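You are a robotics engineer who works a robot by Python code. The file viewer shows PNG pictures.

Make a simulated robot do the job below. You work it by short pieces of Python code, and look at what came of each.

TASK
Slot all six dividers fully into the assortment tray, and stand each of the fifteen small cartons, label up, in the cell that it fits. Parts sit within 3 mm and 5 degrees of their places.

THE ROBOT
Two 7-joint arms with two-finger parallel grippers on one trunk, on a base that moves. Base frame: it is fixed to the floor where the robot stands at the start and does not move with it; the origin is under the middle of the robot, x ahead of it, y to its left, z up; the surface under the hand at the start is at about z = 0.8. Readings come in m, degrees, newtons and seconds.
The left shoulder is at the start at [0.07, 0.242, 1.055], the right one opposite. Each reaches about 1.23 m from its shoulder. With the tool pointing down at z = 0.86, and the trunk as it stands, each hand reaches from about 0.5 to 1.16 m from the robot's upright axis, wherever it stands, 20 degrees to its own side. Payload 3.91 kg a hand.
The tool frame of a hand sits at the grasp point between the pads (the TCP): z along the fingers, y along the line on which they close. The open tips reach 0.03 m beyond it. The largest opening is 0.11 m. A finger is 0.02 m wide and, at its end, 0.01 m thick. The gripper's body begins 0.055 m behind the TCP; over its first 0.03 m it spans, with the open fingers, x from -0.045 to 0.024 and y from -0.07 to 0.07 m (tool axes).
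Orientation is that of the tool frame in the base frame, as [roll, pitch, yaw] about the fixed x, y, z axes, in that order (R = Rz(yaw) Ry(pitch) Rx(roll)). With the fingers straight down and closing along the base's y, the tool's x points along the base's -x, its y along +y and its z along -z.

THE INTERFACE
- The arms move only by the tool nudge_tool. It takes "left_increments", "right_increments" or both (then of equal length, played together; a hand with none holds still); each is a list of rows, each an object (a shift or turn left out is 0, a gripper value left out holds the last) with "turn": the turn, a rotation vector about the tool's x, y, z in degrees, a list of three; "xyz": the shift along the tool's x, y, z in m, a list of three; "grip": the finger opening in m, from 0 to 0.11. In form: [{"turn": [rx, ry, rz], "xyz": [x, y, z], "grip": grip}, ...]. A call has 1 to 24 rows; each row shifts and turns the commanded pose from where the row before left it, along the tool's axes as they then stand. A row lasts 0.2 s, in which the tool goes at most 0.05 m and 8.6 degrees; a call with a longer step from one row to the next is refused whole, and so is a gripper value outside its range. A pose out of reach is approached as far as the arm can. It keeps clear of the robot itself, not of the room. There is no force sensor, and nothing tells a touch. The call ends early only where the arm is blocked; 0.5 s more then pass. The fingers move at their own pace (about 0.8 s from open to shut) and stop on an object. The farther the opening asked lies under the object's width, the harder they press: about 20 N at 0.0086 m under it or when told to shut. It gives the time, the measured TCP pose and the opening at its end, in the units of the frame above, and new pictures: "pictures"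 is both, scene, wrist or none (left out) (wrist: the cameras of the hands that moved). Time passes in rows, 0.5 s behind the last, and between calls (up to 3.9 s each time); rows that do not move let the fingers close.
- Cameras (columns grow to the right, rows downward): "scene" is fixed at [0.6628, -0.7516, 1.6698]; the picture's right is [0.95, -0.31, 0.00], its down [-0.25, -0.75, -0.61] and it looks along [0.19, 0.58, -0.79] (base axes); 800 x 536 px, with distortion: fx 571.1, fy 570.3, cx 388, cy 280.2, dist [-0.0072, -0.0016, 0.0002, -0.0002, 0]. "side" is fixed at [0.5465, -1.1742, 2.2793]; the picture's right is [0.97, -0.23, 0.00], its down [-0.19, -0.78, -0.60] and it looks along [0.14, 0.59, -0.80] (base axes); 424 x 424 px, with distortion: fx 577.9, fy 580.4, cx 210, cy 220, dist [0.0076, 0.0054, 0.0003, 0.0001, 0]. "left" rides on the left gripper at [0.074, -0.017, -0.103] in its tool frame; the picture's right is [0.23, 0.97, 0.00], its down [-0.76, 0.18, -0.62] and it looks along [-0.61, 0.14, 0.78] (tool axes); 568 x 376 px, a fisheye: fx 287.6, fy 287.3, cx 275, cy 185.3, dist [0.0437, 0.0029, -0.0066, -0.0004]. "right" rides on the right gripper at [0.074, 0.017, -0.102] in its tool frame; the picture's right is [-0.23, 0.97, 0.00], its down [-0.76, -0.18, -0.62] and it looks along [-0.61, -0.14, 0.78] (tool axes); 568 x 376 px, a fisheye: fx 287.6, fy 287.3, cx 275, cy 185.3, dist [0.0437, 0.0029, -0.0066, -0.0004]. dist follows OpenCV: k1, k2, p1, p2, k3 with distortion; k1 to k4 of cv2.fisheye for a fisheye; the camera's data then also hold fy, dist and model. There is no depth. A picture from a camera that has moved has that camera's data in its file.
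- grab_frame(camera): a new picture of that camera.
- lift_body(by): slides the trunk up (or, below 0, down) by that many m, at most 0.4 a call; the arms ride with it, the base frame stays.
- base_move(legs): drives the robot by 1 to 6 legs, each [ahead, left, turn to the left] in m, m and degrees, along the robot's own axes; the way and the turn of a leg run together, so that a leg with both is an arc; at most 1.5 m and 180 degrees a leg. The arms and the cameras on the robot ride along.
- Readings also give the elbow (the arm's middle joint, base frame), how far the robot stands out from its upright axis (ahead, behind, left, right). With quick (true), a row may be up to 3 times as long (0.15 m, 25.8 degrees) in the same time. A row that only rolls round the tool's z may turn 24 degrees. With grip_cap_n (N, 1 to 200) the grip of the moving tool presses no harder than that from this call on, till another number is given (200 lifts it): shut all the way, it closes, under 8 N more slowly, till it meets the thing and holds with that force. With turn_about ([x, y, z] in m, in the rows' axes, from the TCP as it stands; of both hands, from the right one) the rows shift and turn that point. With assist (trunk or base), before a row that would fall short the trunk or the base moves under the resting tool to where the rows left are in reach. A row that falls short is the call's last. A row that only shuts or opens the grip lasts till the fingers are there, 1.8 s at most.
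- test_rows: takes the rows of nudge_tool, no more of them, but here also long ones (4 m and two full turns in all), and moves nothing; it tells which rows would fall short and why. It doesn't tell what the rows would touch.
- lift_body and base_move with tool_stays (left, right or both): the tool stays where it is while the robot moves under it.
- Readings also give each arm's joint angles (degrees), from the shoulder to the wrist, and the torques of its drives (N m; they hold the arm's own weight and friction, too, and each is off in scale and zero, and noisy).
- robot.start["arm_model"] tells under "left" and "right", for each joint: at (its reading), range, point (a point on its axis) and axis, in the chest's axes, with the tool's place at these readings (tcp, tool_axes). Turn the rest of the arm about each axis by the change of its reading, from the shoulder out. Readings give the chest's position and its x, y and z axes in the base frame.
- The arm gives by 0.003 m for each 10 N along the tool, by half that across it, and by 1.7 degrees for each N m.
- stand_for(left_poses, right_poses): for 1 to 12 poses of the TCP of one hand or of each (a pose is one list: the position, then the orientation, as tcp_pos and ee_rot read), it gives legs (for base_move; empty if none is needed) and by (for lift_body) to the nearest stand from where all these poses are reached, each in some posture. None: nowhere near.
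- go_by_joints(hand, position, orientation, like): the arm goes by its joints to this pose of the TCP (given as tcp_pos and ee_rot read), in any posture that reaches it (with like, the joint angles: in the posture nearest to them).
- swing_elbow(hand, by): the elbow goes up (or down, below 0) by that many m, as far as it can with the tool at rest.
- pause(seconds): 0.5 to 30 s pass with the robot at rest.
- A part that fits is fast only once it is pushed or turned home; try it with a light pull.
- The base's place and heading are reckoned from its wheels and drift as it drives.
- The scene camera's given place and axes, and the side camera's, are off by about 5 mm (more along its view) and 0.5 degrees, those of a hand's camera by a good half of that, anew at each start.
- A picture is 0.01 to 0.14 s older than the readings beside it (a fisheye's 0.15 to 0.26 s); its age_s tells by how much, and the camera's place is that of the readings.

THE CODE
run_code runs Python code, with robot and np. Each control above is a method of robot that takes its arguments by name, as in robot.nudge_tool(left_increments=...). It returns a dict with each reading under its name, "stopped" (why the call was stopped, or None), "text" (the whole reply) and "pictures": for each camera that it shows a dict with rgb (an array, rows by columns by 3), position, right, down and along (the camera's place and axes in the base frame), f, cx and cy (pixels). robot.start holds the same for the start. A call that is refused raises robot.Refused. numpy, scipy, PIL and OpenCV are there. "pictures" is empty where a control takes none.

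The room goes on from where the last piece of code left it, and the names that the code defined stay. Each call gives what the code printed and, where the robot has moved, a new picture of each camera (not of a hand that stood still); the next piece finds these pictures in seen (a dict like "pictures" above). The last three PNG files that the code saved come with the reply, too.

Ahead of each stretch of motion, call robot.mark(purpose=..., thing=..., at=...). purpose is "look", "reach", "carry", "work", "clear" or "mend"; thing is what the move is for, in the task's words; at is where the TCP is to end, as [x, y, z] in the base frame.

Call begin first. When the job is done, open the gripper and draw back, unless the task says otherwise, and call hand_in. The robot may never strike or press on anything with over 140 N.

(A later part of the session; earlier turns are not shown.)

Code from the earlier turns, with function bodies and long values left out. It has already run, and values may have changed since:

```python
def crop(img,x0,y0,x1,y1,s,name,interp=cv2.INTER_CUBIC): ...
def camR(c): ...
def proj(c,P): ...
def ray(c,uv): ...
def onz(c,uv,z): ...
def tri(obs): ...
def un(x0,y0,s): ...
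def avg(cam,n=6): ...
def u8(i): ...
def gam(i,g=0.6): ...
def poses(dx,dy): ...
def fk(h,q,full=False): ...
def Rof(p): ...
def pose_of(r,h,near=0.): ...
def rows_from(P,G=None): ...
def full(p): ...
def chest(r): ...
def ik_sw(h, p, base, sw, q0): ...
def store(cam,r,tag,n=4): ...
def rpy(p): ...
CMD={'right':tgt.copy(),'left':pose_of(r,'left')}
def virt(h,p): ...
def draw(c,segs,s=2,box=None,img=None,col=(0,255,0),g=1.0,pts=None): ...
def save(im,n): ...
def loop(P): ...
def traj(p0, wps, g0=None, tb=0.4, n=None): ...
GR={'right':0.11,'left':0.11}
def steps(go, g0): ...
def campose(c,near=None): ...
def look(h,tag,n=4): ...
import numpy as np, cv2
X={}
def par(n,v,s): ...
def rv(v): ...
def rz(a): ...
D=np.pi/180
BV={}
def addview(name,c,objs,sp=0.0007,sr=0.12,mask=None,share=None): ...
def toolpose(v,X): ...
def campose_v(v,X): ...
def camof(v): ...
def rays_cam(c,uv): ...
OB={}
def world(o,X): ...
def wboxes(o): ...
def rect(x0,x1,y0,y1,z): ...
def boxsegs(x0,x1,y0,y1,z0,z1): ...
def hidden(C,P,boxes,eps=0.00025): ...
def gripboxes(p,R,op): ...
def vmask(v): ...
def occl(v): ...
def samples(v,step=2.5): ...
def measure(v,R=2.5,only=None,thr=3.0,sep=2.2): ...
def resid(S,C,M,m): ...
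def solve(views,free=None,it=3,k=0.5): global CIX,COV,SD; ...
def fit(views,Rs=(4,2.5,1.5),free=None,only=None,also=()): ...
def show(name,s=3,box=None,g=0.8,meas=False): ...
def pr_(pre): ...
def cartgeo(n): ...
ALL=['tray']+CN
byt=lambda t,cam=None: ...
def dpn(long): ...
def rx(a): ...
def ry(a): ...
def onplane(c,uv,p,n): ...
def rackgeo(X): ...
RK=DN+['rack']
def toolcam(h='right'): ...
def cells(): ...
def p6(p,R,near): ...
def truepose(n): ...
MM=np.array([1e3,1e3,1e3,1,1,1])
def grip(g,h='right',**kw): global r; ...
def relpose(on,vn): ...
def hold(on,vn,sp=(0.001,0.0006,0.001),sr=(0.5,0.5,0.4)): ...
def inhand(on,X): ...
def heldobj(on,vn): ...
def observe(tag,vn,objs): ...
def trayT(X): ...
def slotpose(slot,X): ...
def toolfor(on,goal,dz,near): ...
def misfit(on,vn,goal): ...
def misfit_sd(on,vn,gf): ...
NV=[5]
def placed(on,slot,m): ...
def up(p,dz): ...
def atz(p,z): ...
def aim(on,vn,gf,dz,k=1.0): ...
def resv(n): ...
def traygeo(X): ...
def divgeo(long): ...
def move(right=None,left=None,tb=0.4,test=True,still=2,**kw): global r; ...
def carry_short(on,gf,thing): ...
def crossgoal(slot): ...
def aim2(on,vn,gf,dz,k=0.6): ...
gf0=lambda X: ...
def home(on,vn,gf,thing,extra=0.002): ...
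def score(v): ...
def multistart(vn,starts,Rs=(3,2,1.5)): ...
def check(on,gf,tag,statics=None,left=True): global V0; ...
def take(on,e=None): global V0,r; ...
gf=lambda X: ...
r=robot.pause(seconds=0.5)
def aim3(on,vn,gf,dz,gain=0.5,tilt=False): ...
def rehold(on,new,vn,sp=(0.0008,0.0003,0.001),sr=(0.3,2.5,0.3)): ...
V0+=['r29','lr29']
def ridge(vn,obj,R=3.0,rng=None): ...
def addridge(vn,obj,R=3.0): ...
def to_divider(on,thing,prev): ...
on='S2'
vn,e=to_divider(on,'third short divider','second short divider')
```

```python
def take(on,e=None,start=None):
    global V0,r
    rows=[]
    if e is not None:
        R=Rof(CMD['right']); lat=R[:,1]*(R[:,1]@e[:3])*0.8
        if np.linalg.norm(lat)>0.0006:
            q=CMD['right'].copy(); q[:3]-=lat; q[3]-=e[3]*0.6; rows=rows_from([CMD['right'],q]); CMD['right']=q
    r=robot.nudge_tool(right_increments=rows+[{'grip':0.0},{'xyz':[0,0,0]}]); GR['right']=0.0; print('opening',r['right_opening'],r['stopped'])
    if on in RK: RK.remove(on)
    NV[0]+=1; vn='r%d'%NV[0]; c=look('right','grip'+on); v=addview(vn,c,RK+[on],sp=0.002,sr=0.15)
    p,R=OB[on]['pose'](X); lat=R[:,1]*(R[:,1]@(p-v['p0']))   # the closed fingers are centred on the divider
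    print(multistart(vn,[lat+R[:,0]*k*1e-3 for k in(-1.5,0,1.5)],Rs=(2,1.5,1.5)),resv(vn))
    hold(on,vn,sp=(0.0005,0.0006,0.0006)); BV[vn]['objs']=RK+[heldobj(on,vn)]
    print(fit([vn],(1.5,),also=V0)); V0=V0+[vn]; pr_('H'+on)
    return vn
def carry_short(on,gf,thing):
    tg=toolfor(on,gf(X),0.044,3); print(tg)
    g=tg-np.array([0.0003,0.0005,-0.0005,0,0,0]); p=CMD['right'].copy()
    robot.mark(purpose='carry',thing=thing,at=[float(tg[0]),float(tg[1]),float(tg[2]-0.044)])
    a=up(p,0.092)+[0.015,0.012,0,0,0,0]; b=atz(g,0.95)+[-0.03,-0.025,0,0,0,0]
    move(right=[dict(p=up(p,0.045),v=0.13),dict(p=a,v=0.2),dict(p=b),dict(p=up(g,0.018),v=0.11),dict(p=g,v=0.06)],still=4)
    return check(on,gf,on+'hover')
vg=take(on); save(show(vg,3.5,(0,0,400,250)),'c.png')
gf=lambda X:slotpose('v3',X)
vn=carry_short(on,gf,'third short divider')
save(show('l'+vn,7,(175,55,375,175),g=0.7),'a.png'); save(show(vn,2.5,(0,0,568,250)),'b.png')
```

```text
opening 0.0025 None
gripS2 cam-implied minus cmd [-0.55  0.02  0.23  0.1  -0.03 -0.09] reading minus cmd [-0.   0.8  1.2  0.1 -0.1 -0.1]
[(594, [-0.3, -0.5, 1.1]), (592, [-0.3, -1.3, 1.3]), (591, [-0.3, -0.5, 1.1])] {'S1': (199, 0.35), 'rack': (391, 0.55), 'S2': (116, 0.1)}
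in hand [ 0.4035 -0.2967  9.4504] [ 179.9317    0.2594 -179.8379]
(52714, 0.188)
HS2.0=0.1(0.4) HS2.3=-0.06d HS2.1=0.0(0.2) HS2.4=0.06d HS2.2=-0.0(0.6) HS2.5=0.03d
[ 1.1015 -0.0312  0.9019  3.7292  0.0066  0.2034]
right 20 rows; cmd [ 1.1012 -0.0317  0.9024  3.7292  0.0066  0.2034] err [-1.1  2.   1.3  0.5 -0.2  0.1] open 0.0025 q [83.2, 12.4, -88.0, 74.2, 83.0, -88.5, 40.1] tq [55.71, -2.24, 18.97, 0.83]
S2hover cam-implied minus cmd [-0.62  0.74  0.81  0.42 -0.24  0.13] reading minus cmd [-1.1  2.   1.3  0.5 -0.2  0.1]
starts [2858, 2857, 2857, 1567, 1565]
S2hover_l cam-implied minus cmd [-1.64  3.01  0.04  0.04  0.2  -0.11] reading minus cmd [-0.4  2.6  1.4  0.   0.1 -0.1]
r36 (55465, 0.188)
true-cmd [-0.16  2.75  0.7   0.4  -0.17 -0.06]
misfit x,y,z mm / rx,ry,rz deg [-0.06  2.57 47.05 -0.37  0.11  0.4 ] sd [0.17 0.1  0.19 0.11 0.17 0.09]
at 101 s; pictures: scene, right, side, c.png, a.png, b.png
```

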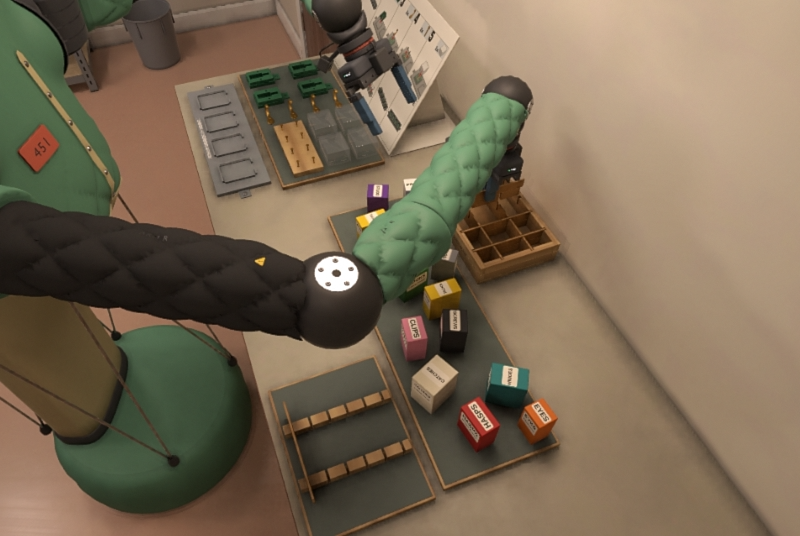

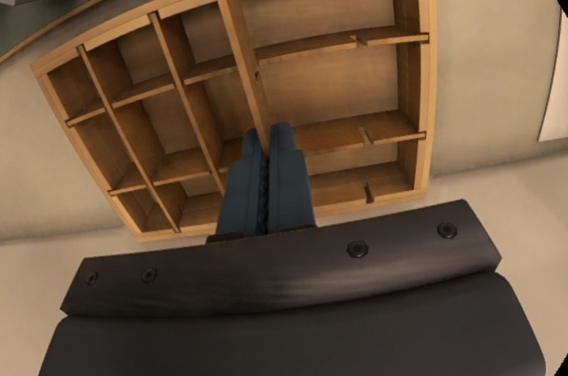

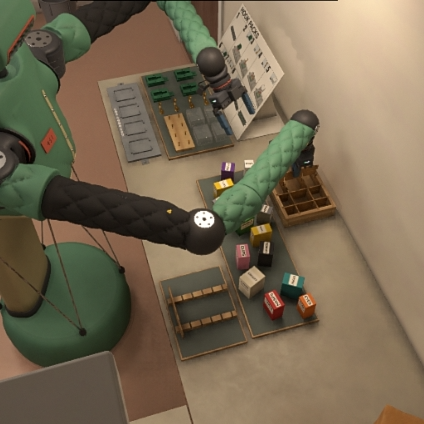

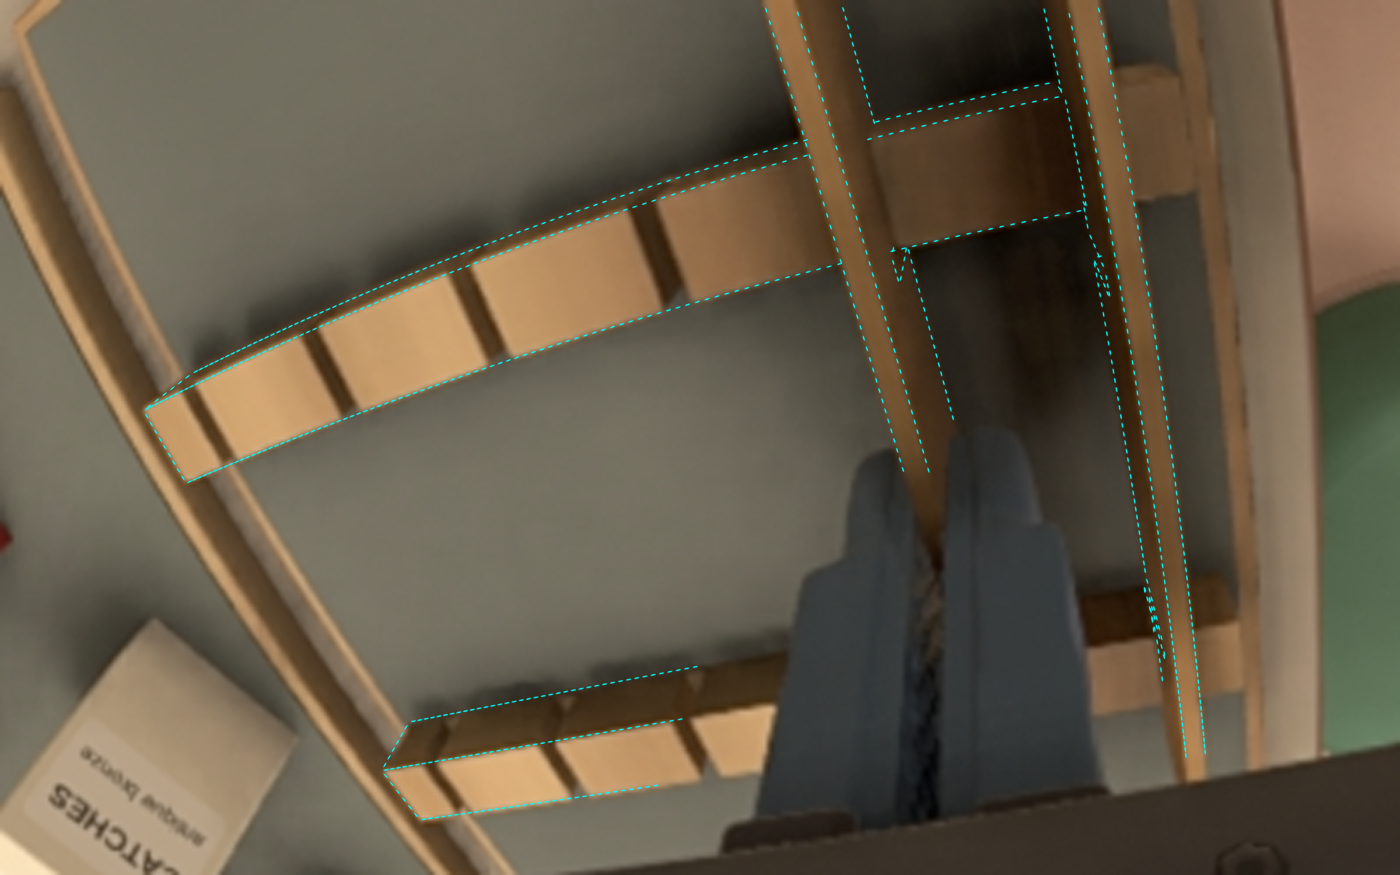

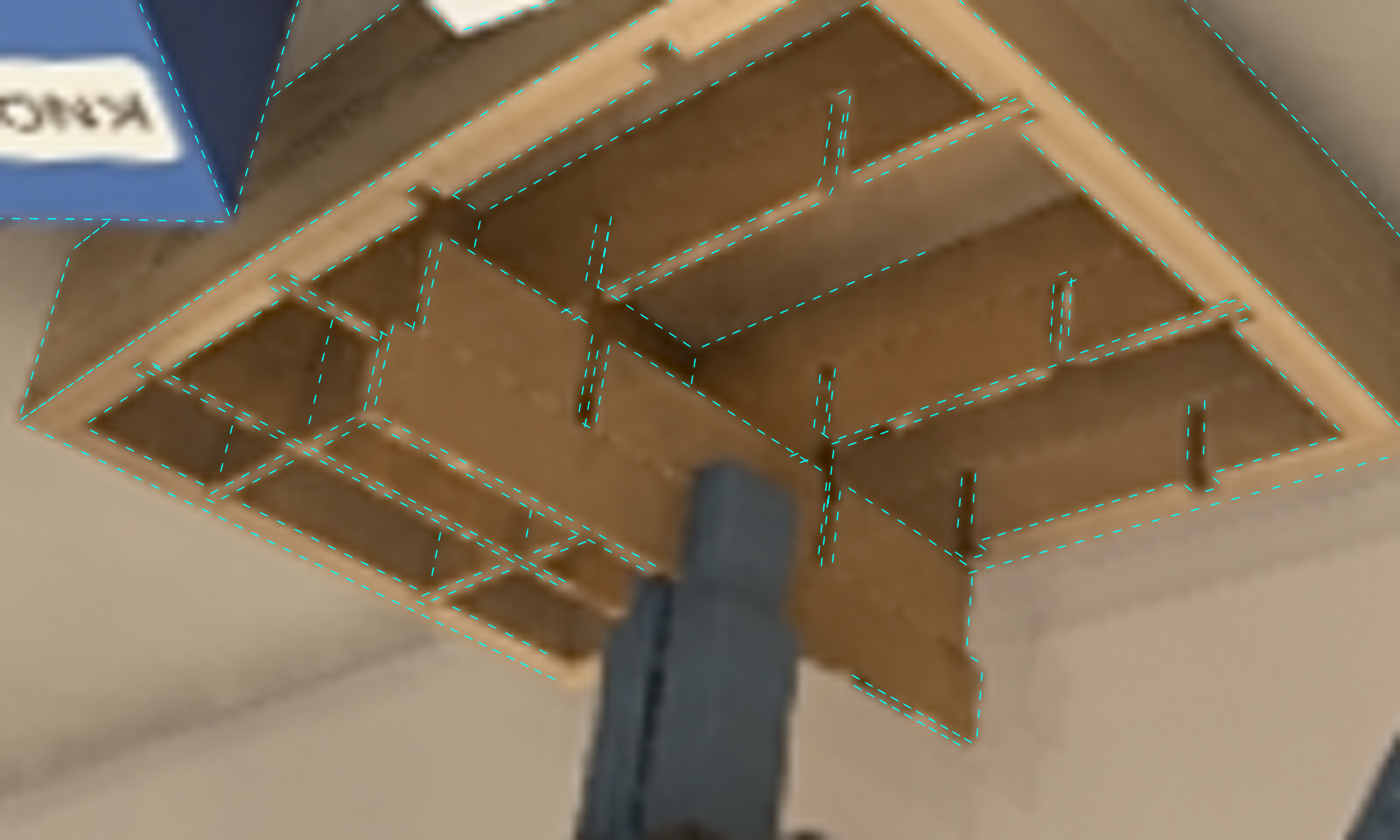

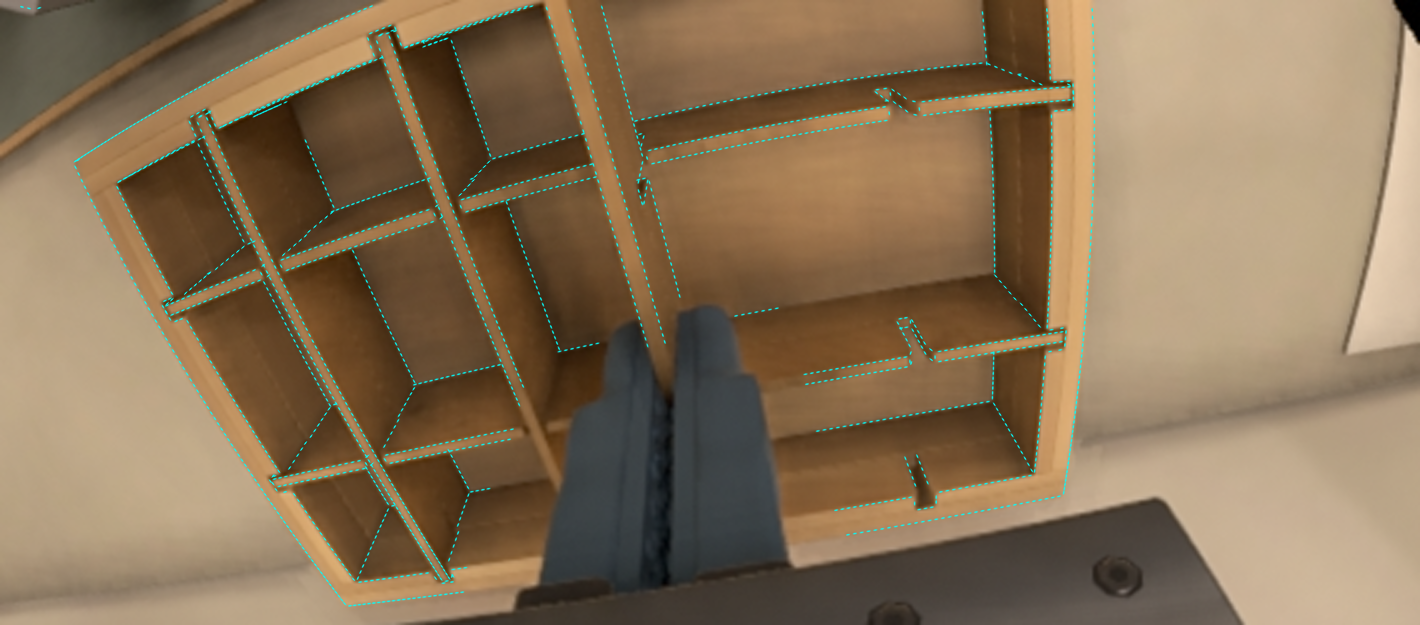

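```python
def report(on,vn,gf):
    if 'l'+vn in BV: addridge('l'+vn,on+'@'+vn,1.5); solve(V0,it=2)
    m,s=misfit_sd(on,vn,gf); print('misfit',np.round(m,2),'bottom u,v',np.round([m[0]-40*m[4]*D,m[1]+40*m[3]*D],2)); return m
m=report(on,vn,gf)
move(right=[dict(p=aim2(on,vn,gf,0.043,0.5),t=0.3),dict(p=aim2(on,vn,gf,0.0225,0.5),v=0.045)],still=3)
vn=check(on,gf,on+'tabs'); m=report(on,vn,gf); pr_('HS2')
```

```text
misfit [-0.04  2.54 46.84 -0.39  0.04  0.41] bottom u,v [-0.07  2.27]
right 6 rows; cmd [ 1.1013 -0.0329  0.8784  3.5203  0.3127  0.1313] err [ 0.7  1.6  0.6  0.1 -0.1 -0. ] open 0.0025 q [81.5, 12.5, -88.2, 73.8, 81.8, -87.1, 40.2] tq [55.26, -1.66, 20.11, 0.84]
S2tabs cam-implied minus cmd [-2.41  0.34 -0.73  0.02 -0.13 -0.02] reading minus cmd [ 0.7  1.6  0.6  0.1 -0.1 -0. ]
starts [2857, 2848, 2671, 1688, 1647]
S2tabs_l cam-implied minus cmd [-1.64  3.1   0.05  0.04  0.2  -0.11] reading minus cmd [-0.4  2.6  1.4  0.   0.1 -0.1]
r37 (58179, 0.187)
true-cmd [-0.89  1.21 -0.52  0.1  -0.1  -0.11]
misfit x,y,z mm / rx,ry,rz deg [-0.91 -0.11 21.68  0.01 -0.11 -0.05] sd [0.15 0.07 0.16 0.08 0.15 0.07]
misfit [-0.89 -0.12 21.56  0.01 -0.14 -0.05] bottom u,v [-0.8  -0.11]
HS2.0=-0.0(0.2) HS2.3=0.13d HS2.1=0.2(0.1) HS2.4=0.10d HS2.2=-1.3(0.3) HS2.5=-0.02d
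at 103 s; pictures: scene, right, side
```

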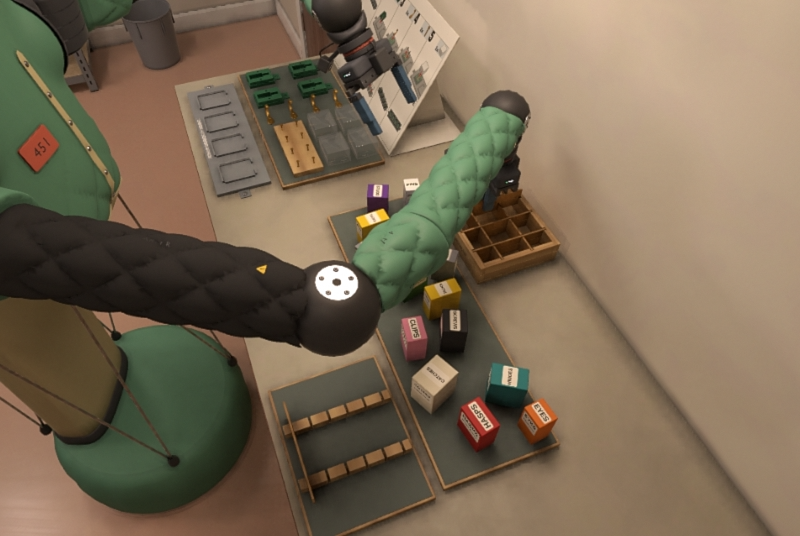

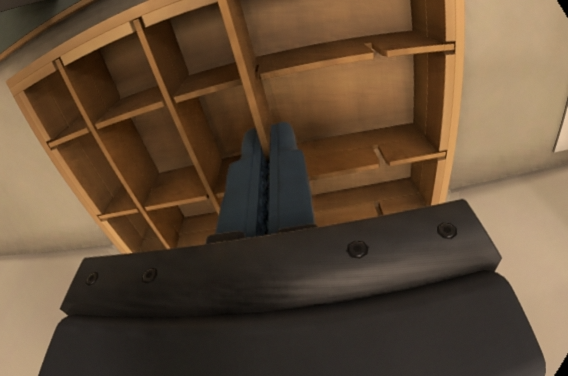

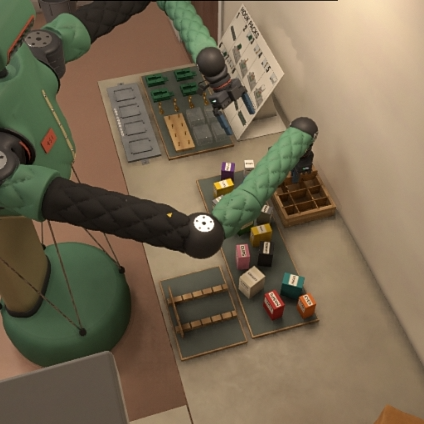

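```python
def enter(on,vn,gf,m,gain=0.9):
    R=gf(X)[1]; b=np.array([m[0]-30*m[4]*D,m[1]+20*m[3]*D,0])*1e-3
    a=CMD['right'].copy(); a[:3]-=gain*(R@b); a[3]-=m[5]*0.7
    wp=[dict(p=a,t=0.1),dict(p=a,t=0.2)] if np.abs(b).max()>0.00035 else []
    move(right=wp+[dict(p=up(a,0.0165-m[2]*1e-3),v=0.013)],tb=0.2,still=2)
    vn=check(on,gf,on+'in'); return vn,report(on,vn,gf)
robot.mark(purpose='work',thing='third short divider',at=[1.1015,-0.0315,0.857])
vn,m=enter(on,vn,gf,m)
save(show('l'+vn,7,(175,55,375,175),g=0.7),'a.png')
```

```text
right 5 rows; cmd [ 1.102  -0.0328  0.8734  3.5534  0.3127  0.1313] err [-0.4  1.4 -1.2  0.  -0.1 -0. ] open 0.0025 q [81.2, 12.4, -88.3, 73.5, 81.6, -86.9, 40.0] tq [55.75, -1.36, 18.92, 0.86]
S2in cam-implied minus cmd [-0.95  0.67 -0.12  0.07 -0.13  0.1 ] reading minus cmd [-0.4  1.4 -1.2  0.  -0.1 -0. ]
starts [2892, 2890, 2887, 1908, 1683]
S2in_l cam-implied minus cmd [-1.64  3.1   0.05  0.04  0.2  -0.11] reading minus cmd [-0.4  2.6  1.4  0.   0.1 -0.1]
r38 (60895, 0.186)
true-cmd [-0.55  0.5  -0.28  0.04 -0.09 -0.07]
misfit x,y,z mm / rx,ry,rz deg [ 0.06 -0.78 16.76  0.03 -0.13 -0.06] sd [0.14 0.06 0.14 0.07 0.14 0.06]
misfit [ 0.07 -0.78 16.71  0.03 -0.13 -0.06] bottom u,v [ 0.16 -0.76]
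at 105 s; pictures: scene, right, side, a.png
```

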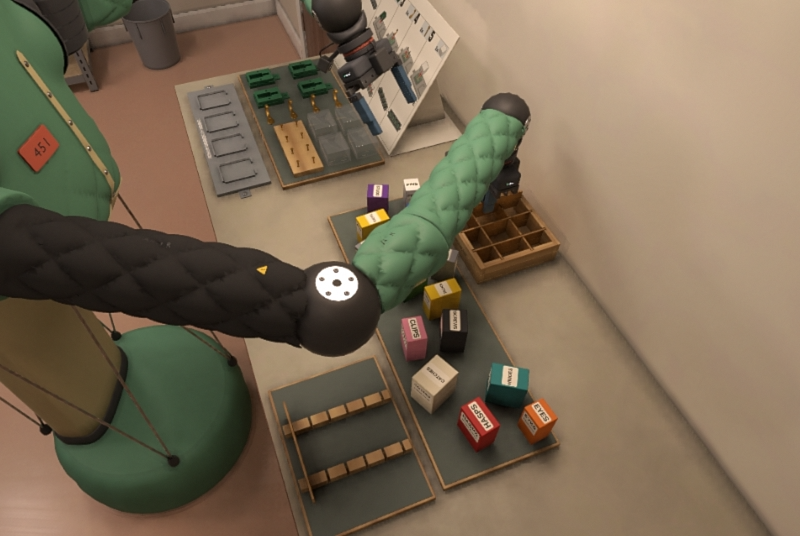

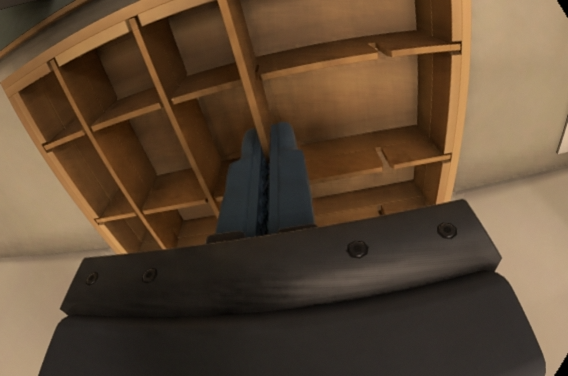

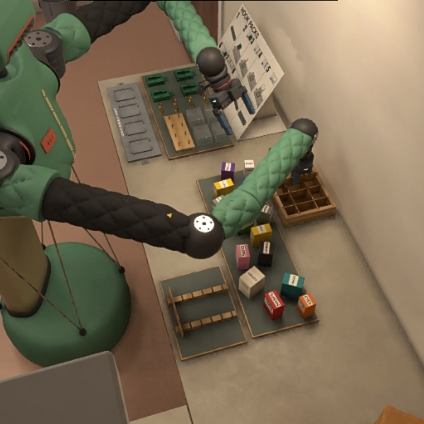

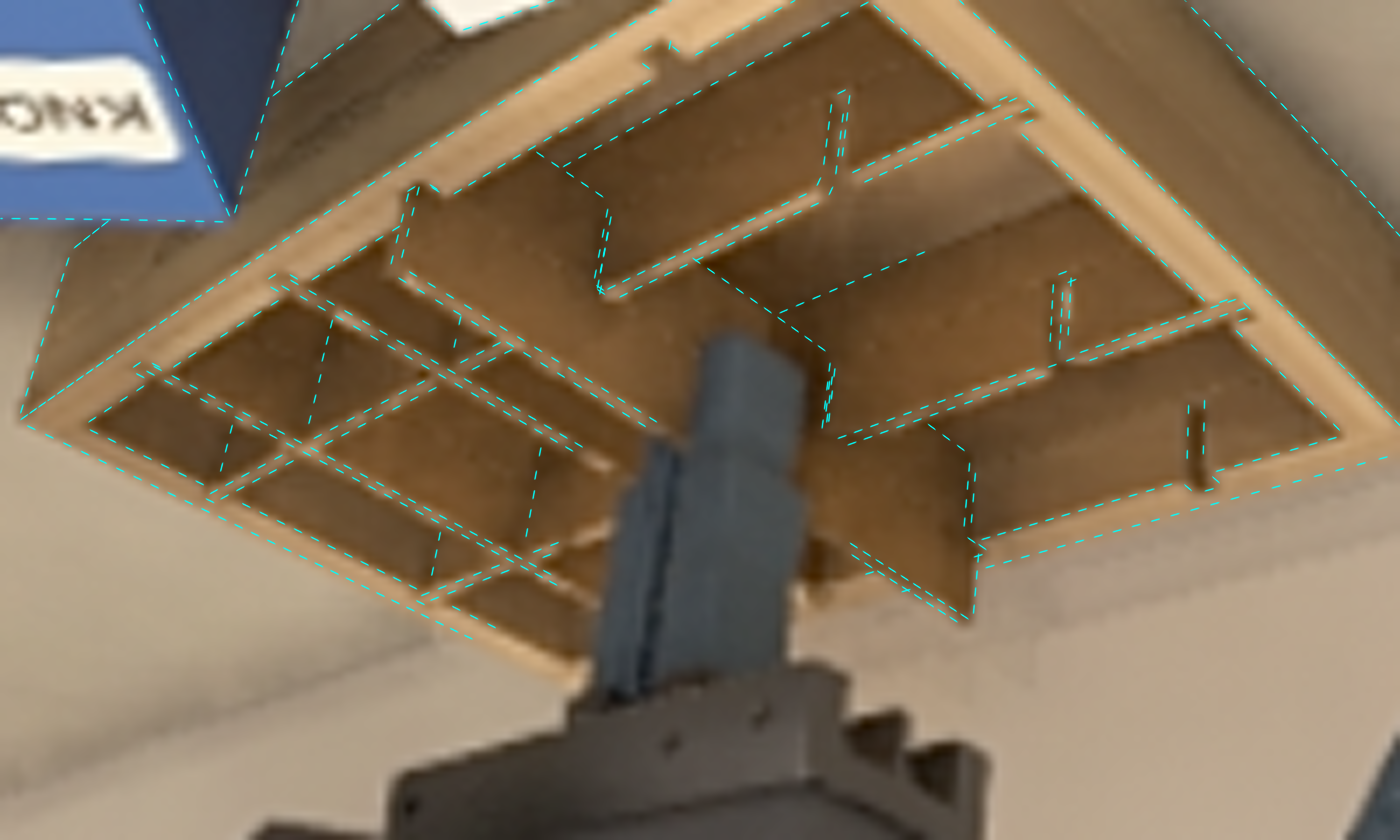

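```python
vn=home(on,vn,gf,'third short divider')
save(show('l'+vn,7,(175,55,375,175),g=0.7),'b.png')
```

```text
right 6 rows; cmd [ 1.1018 -0.0322  0.8545  3.6404  0.3127  0.1313] err [-0.9  1.5  1.5 -0.  -0.1 -0. ] open 0.0025 q [80.2, 12.1, -88.5, 73.0, 80.8, -86.1, 39.8] tq [52.85, -1.95, 17.79, 0.97]
S2home cam-implied minus cmd [-0.88  0.57  0.58  0.06 -0.21  0.05] reading minus cmd [-0.9  1.5  1.5 -0.  -0.1 -0. ]
starts [2912, 2904, 2904, 2195, 1638]
S2home_l cam-implied minus cmd [-1.74  3.1   0.06  0.04  0.21 -0.11] reading minus cmd [-0.5  2.6  1.4  0.   0.2 -0.1]
r39 (63600, 0.185)
true-cmd [-0.49  0.83  1.62 -0.03 -0.12 -0.08]
misfit x,y,z mm / rx,ry,rz deg [-0.03  0.11 -0.31  0.   -0.13 -0.03] sd [0.14 0.06 0.13 0.06 0.13 0.05]
at 106 s; pictures: scene, right, side, b.png
```

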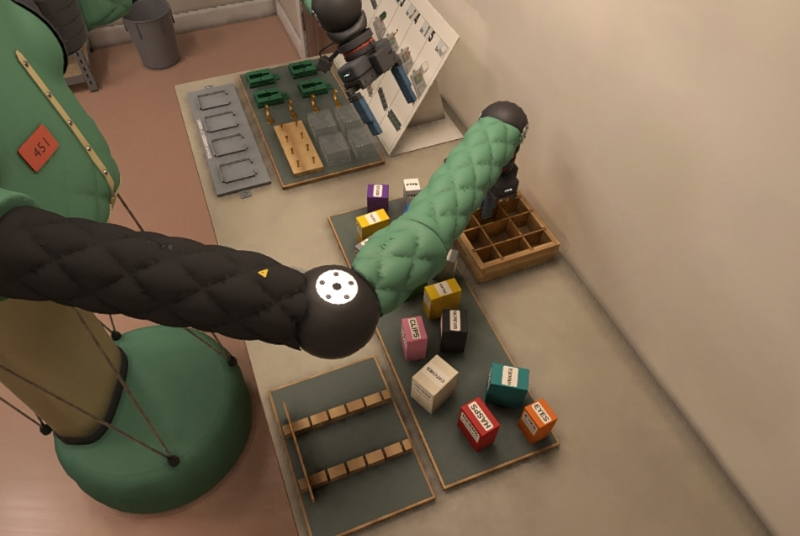

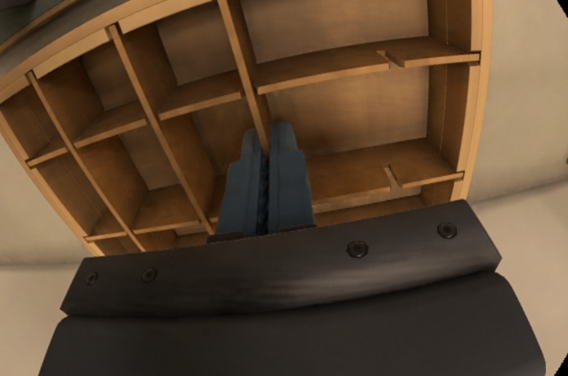

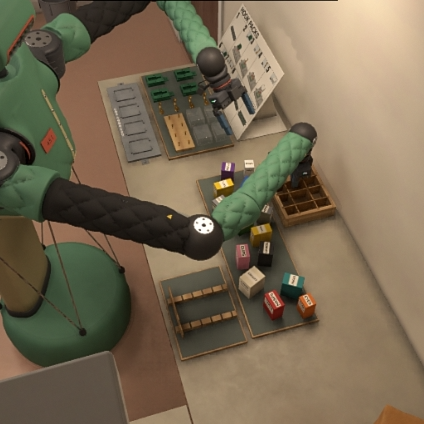

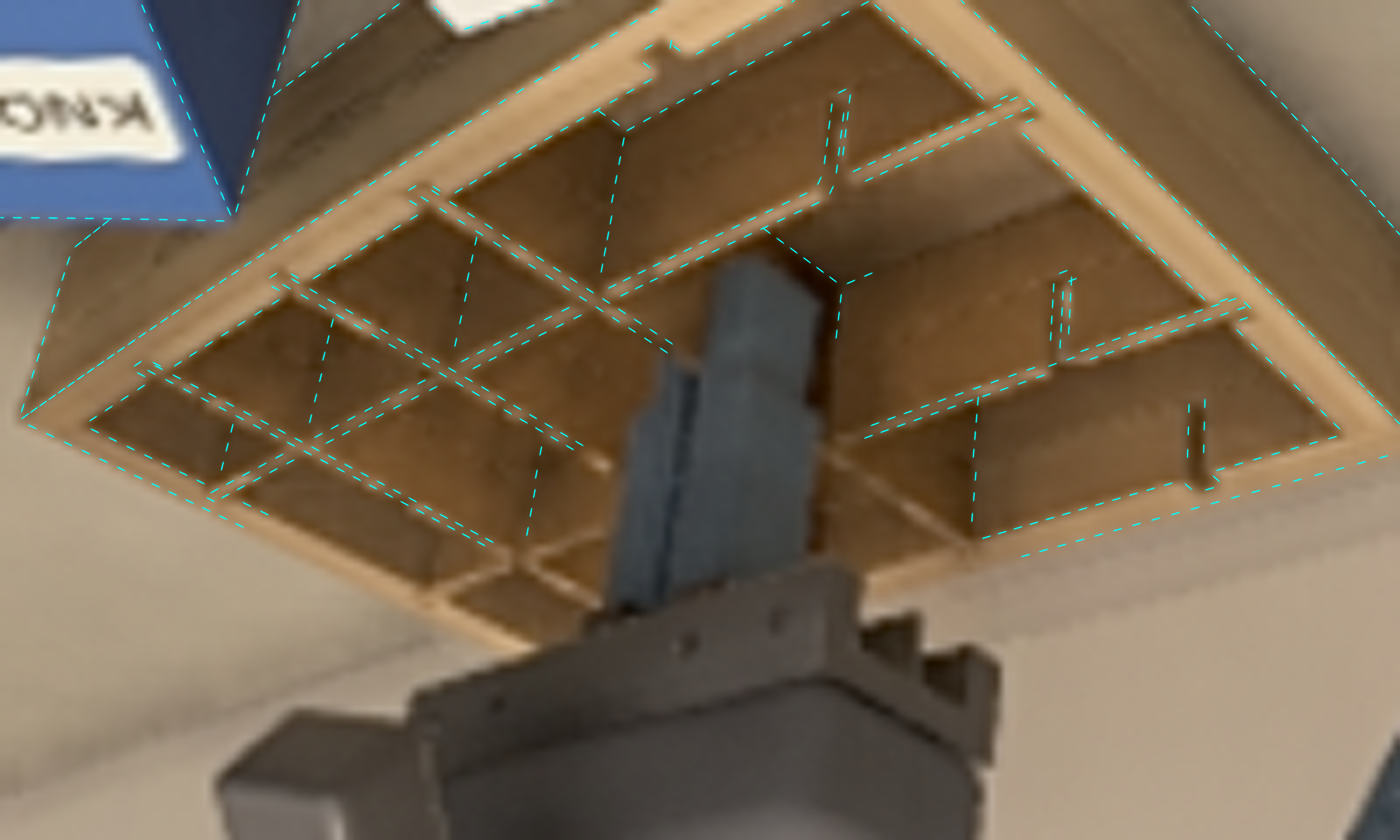

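```python
placed('S2','v3',misfit(on,vn,gf(X))*[1,1,1,1,1,1])
for n in['lr38','r38','lr37','r36','lr36']: V0.remove(n)
on='S1'
def to_divider(on,thing,prev):
    robot.mark(purpose='clear',thing=prev,at=[float(CMD['right'][0]),float(CMD['right'][1]),0.92])
    grip(0.018)
    p=CMD['right'].copy()
    tg=full([X[on+'.x'],X[on+'.y'],X['D.z']+0.008,X[on+'.yaw']/D])
    robot.mark(purpose='reach',thing=thing,at=[float(v) for v in tg[:3]])
    g=tg-np.array([-0.0008,-0.0005,0.0005,0,0,0])
    a=atz(p,0.94)+[-0.03,-0.03,0,0,0,0]; a[4:]=0; b=atz(g,0.94)+[0.025,0.02,0,0,0,0]
    move(right=[dict(p=atz(p,0.895),v=0.15),dict(p=a),dict(p=b),dict(p=atz(g,0.90),v=0.13),dict(p=g,v=0.08)],still=4)
to_divider(on,'fourth short divider','third short divider')
NV[0]+=1; vn='r%d'%NV[0]; addview(vn,look('right','atS1'),RK,sp=0.002,sr=0.15)
for x in multistart(vn,[(dx*1e-3,0,0) for dx in(-3,-2,-1,0,1,2,3)],Rs=(2,1.5,1.5)): print(x)
e=truepose(vn)-full([X[on+'.x'],X[on+'.y'],X['D.z']+0.008,X[on+'.yaw']/D]); print(e*MM,resv(vn),r['right_elbow'])
save(show(vn,2.5,(0,0,568,250)),'a.png')
```

```text
grip 0.018 -> 0.0183 None
right 21 rows; cmd [  0.6278  -0.4074   0.8596 -86.7237   0.       0.    ] err [-0.8 -0.7  0.2  0.4 -0.1  0. ] open 0.0183 q [71.8, 78.8, -86.7, 130.0, 77.5, -80.9, 120.8] tq [22.98, 10.25, 17.31, 1.82]
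atS1 cam-implied minus cmd [-0.35 -0.96  1.15  0.37 -0.01  0.04] reading minus cmd [-0.8 -0.7  0.2  0.4 -0.1  0. ]
(562, [-0.9, 0.2, 0.8])
(501, [1.9, 0.5, 0.3])
(500, [1.9, 0.5, 0.3])
(491, [-1.0, 0.2, 0.4])
(467, [-1.0, 0.2, 0.3])
(452, [3.0, 0.7, -0.3])
(445, [-4.1, 0.0, 0.0])
[-0.6522 -0.1879  0.9704  0.635   0.2577  0.3087] {'S1': (174, 0.21), 'rack': (545, 0.37)} [0.1947, -0.6549, 1.1386]
at 113 s; pictures: scene, right, side, a.png
```

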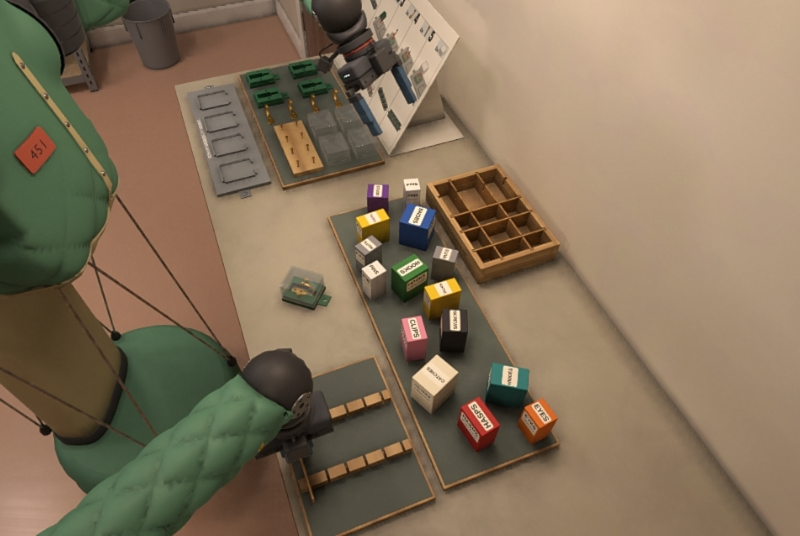

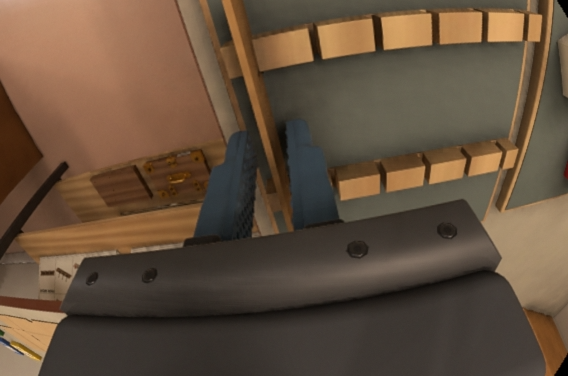

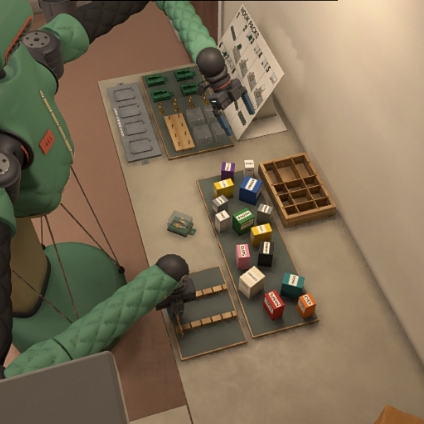

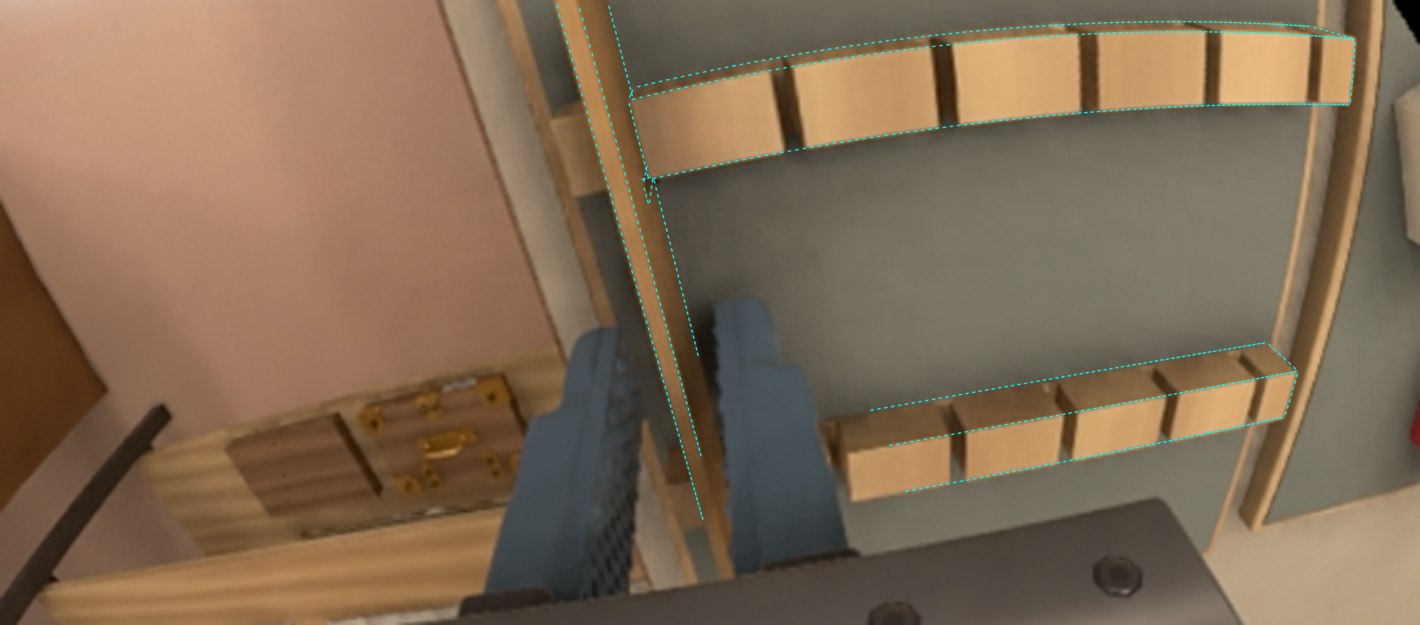

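```python
vg=take(on,e); save(show(vg,2.5,(0,0,568,250)),'c.png')
gf=lambda X:slotpose('v4',X)
vn=carry_short(on,gf,'fourth short divider'); m=report(on,vn,gf)
save(show('l'+vn,7,(175,55,375,175),g=0.7),'a.png'); save(show(vn,2.5,(0,0,568,250)),'b.png')
```

```text
opening 0.0026 None
gripS1 cam-implied minus cmd [-0.32 -0.66  1.58  0.37 -0.04  0.11] reading minus cmd [-0.7 -0.4  0.7  0.4 -0.1  0.1]
[(523, [0.2, 0.3, 0.8]), (482, [0.2, 1.4, 1.6]), (434, [-0.4, -2.0, -2.8])] {'rack': (574, 0.33), 'S1': (117, 0.32)}
in hand [-0.3044 -0.566   9.4301] [ 179.8699    0.3401 -179.5334]
(57677, 0.186)
HS1.0=-0.2(0.4) HS1.3=-0.20d HS1.1=0.2(0.2) HS1.4=0.01d HS1.2=-0.1(0.6) HS1.5=-0.34d
[ 1.0968  0.0286  0.9016  3.6634 -0.0669  0.334 ]
right 22 rows; cmd [ 1.0965  0.0281  0.9021  3.6634 -0.0669  0.334 ] err [1.8 0.6 0.8 0.1 0.1 0.1] open 0.0026 q [82.8, 8.2, -86.9, 73.5, 82.4, -89.9, 43.7] tq [55.29, -1.52, 19.54, 1.28]
S1hover cam-implied minus cmd [-1.59  2.54  0.37  0.13  0.04  0.1 ] reading minus cmd [1.8 0.6 0.8 0.1 0.1 0.1]
starts [2830, 2830, 1832, 1452, 1355]
S1hover_l cam-implied minus cmd [-0.09  2.82 -0.08  0.19  0.09 -0.06] reading minus cmd [-1.3  2.5 -0.4  0.1  0.1 -0.1]
r42 (60391, 0.186)
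true-cmd [0.4  0.51 0.39 0.13 0.03 0.03]
misfit x,y,z mm / rx,ry,rz deg [ 0.21  0.18 45.88 -0.16  0.22  0.15] sd [0.22 0.1  0.25 0.11 0.23 0.08]
misfit [ 0.18  0.2  46.08 -0.15  0.25  0.14] bottom u,v [0.  0.1]
at 120 s; pictures: scene, right, side, c.png, a.png, b.png
```

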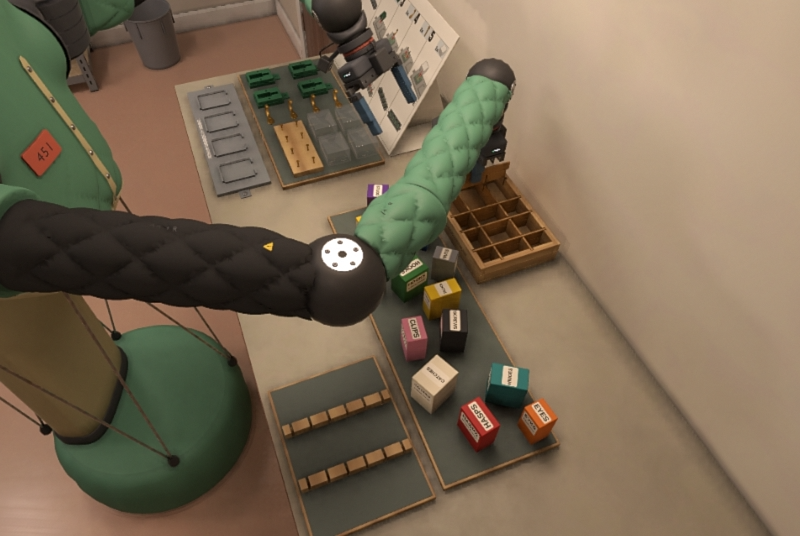

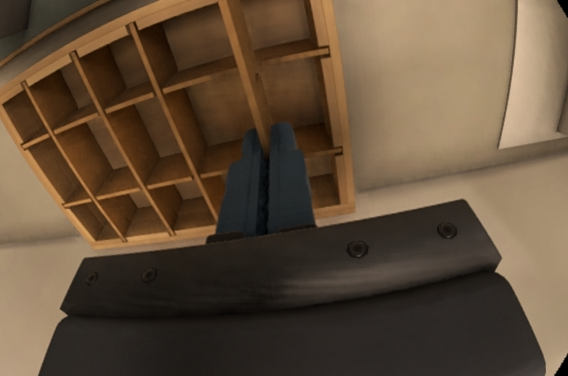

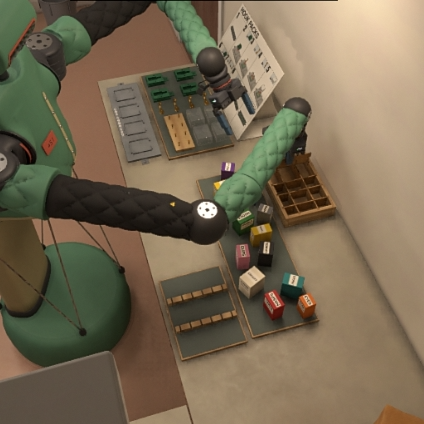

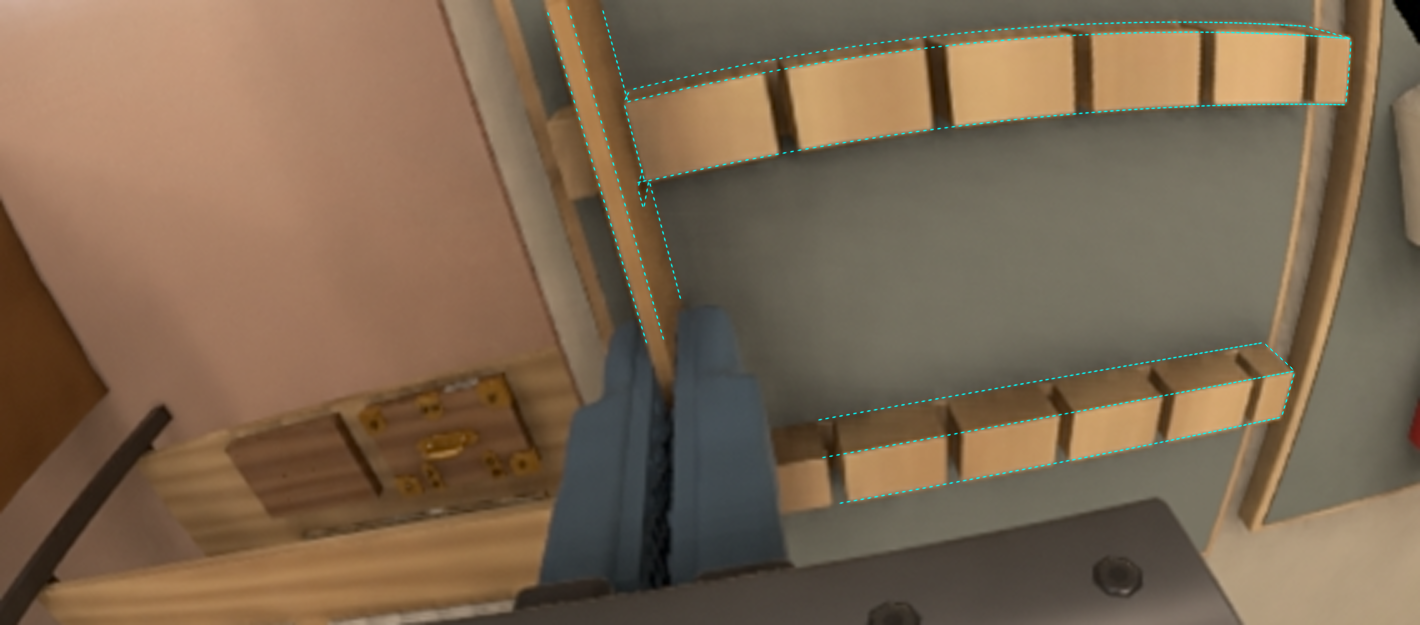

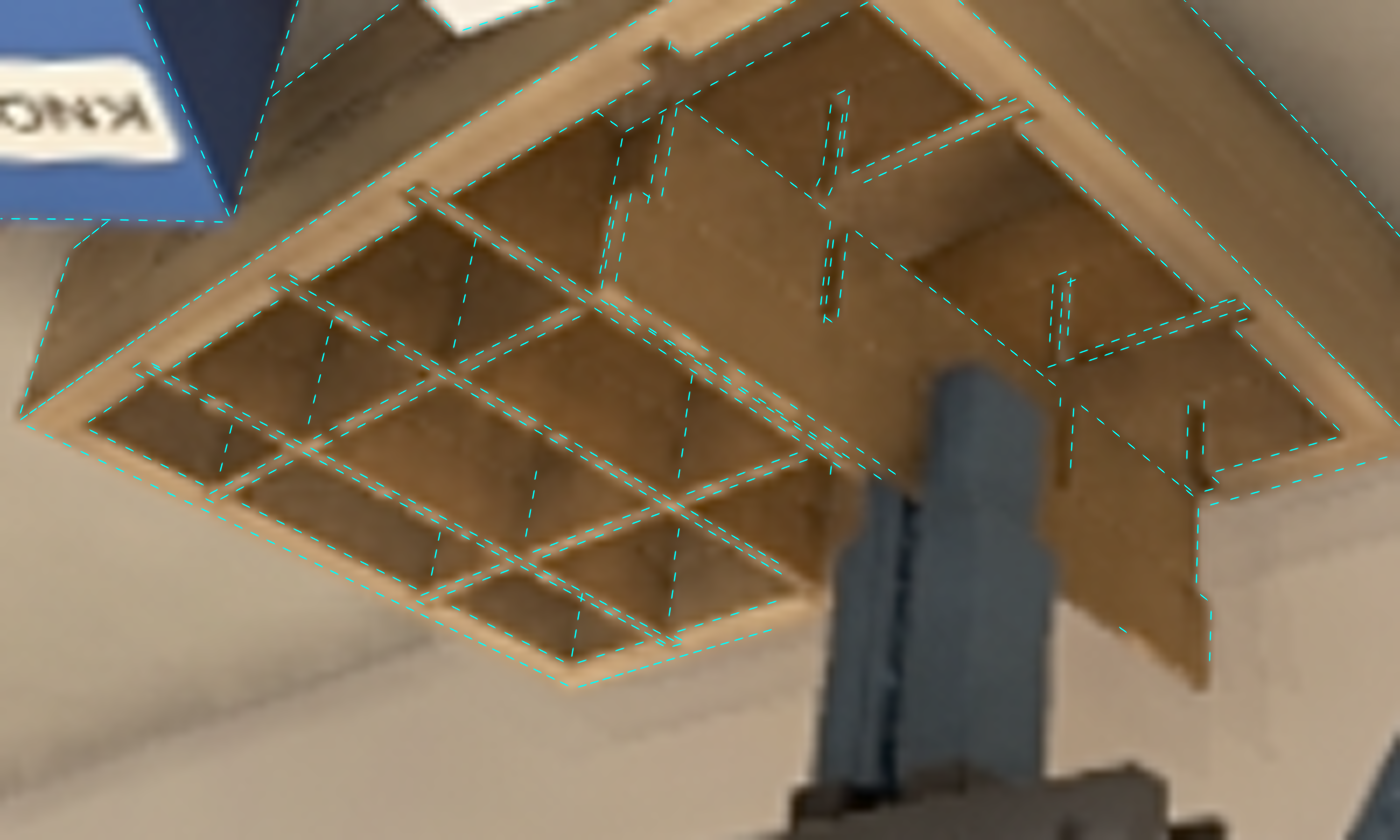

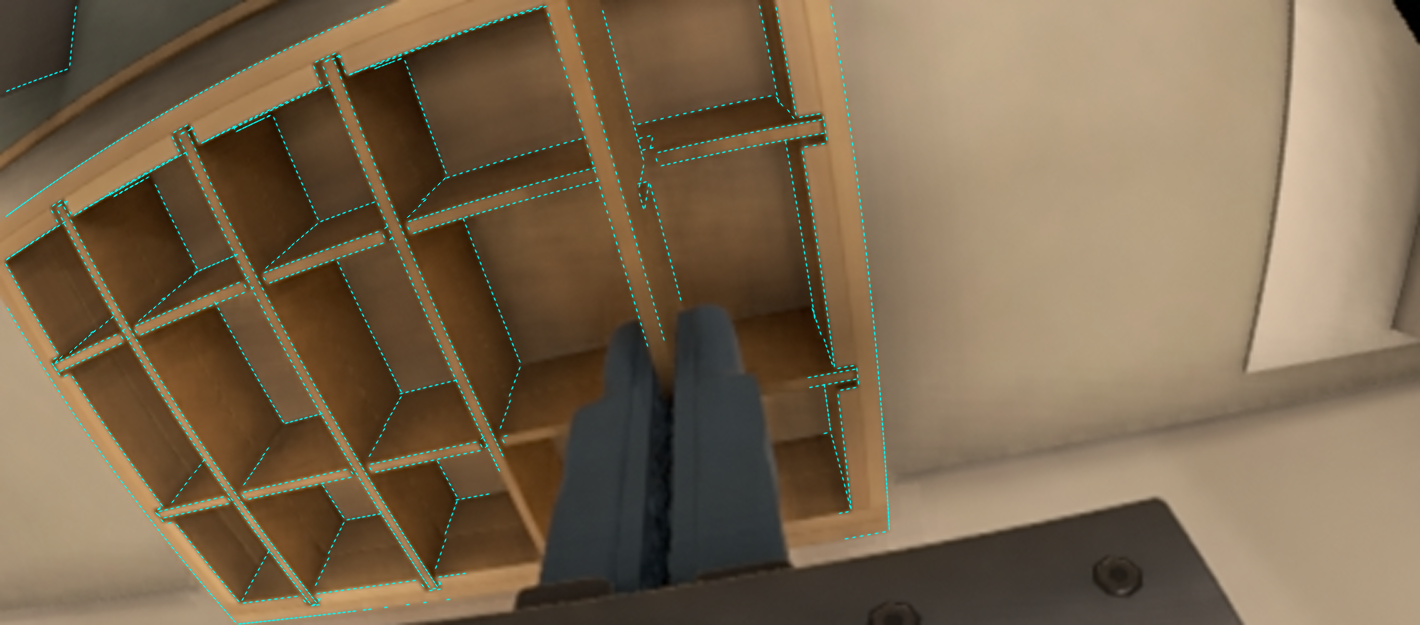

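```python
a=up(CMD['right'],0.0225-m[2]*1e-3)+[0.0004,-0.0001,0,0,0,0]
move(right=[dict(p=a,v=0.045)],still=3)
vn=check(on,gf,on+'tabs'); m=report(on,vn,gf); pr_('HS1')
```

```text
right 5 rows; cmd [ 1.0969  0.028   0.8785  3.6634 -0.0669  0.334 ] err [-0.9  1.   1.8  0.1  0.1  0.1] open 0.0026 q [81.4, 8.1, -87.4, 73.2, 81.2, -88.8, 43.6] tq [55.41, -2.16, 19.65, 1.49]
S1tabs cam-implied minus cmd [-1.27  1.67  0.56  0.14  0.05  0.09] reading minus cmd [-0.9  1.   1.8  0.1  0.1  0.1]
starts [2719, 2711, 1771, 1672, 1665]
S1tabs_l cam-implied minus cmd [-0.09  2.82 -0.08  0.18  0.1  -0.06] reading minus cmd [-1.3  2.4 -0.3  0.1  0.1 -0.1]
r43 (62987, 0.186)
true-cmd [-0.81  0.74 -0.02  0.13 -0.01  0.04]
misfit x,y,z mm / rx,ry,rz deg [-0.59  0.37 21.91 -0.22  0.32  0.17] sd [0.21 0.08 0.22 0.08 0.18 0.07]
misfit [-0.55  0.34 21.66 -0.23  0.26  0.17] bottom u,v [-0.73  0.18]
HS1.0=-0.3(0.2) HS1.3=0.01d HS1.1=0.4(0.1) HS1.4=0.23d HS1.2=-0.7(0.3) HS1.5=-0.38d
at 122 s; pictures: scene, right, side
```

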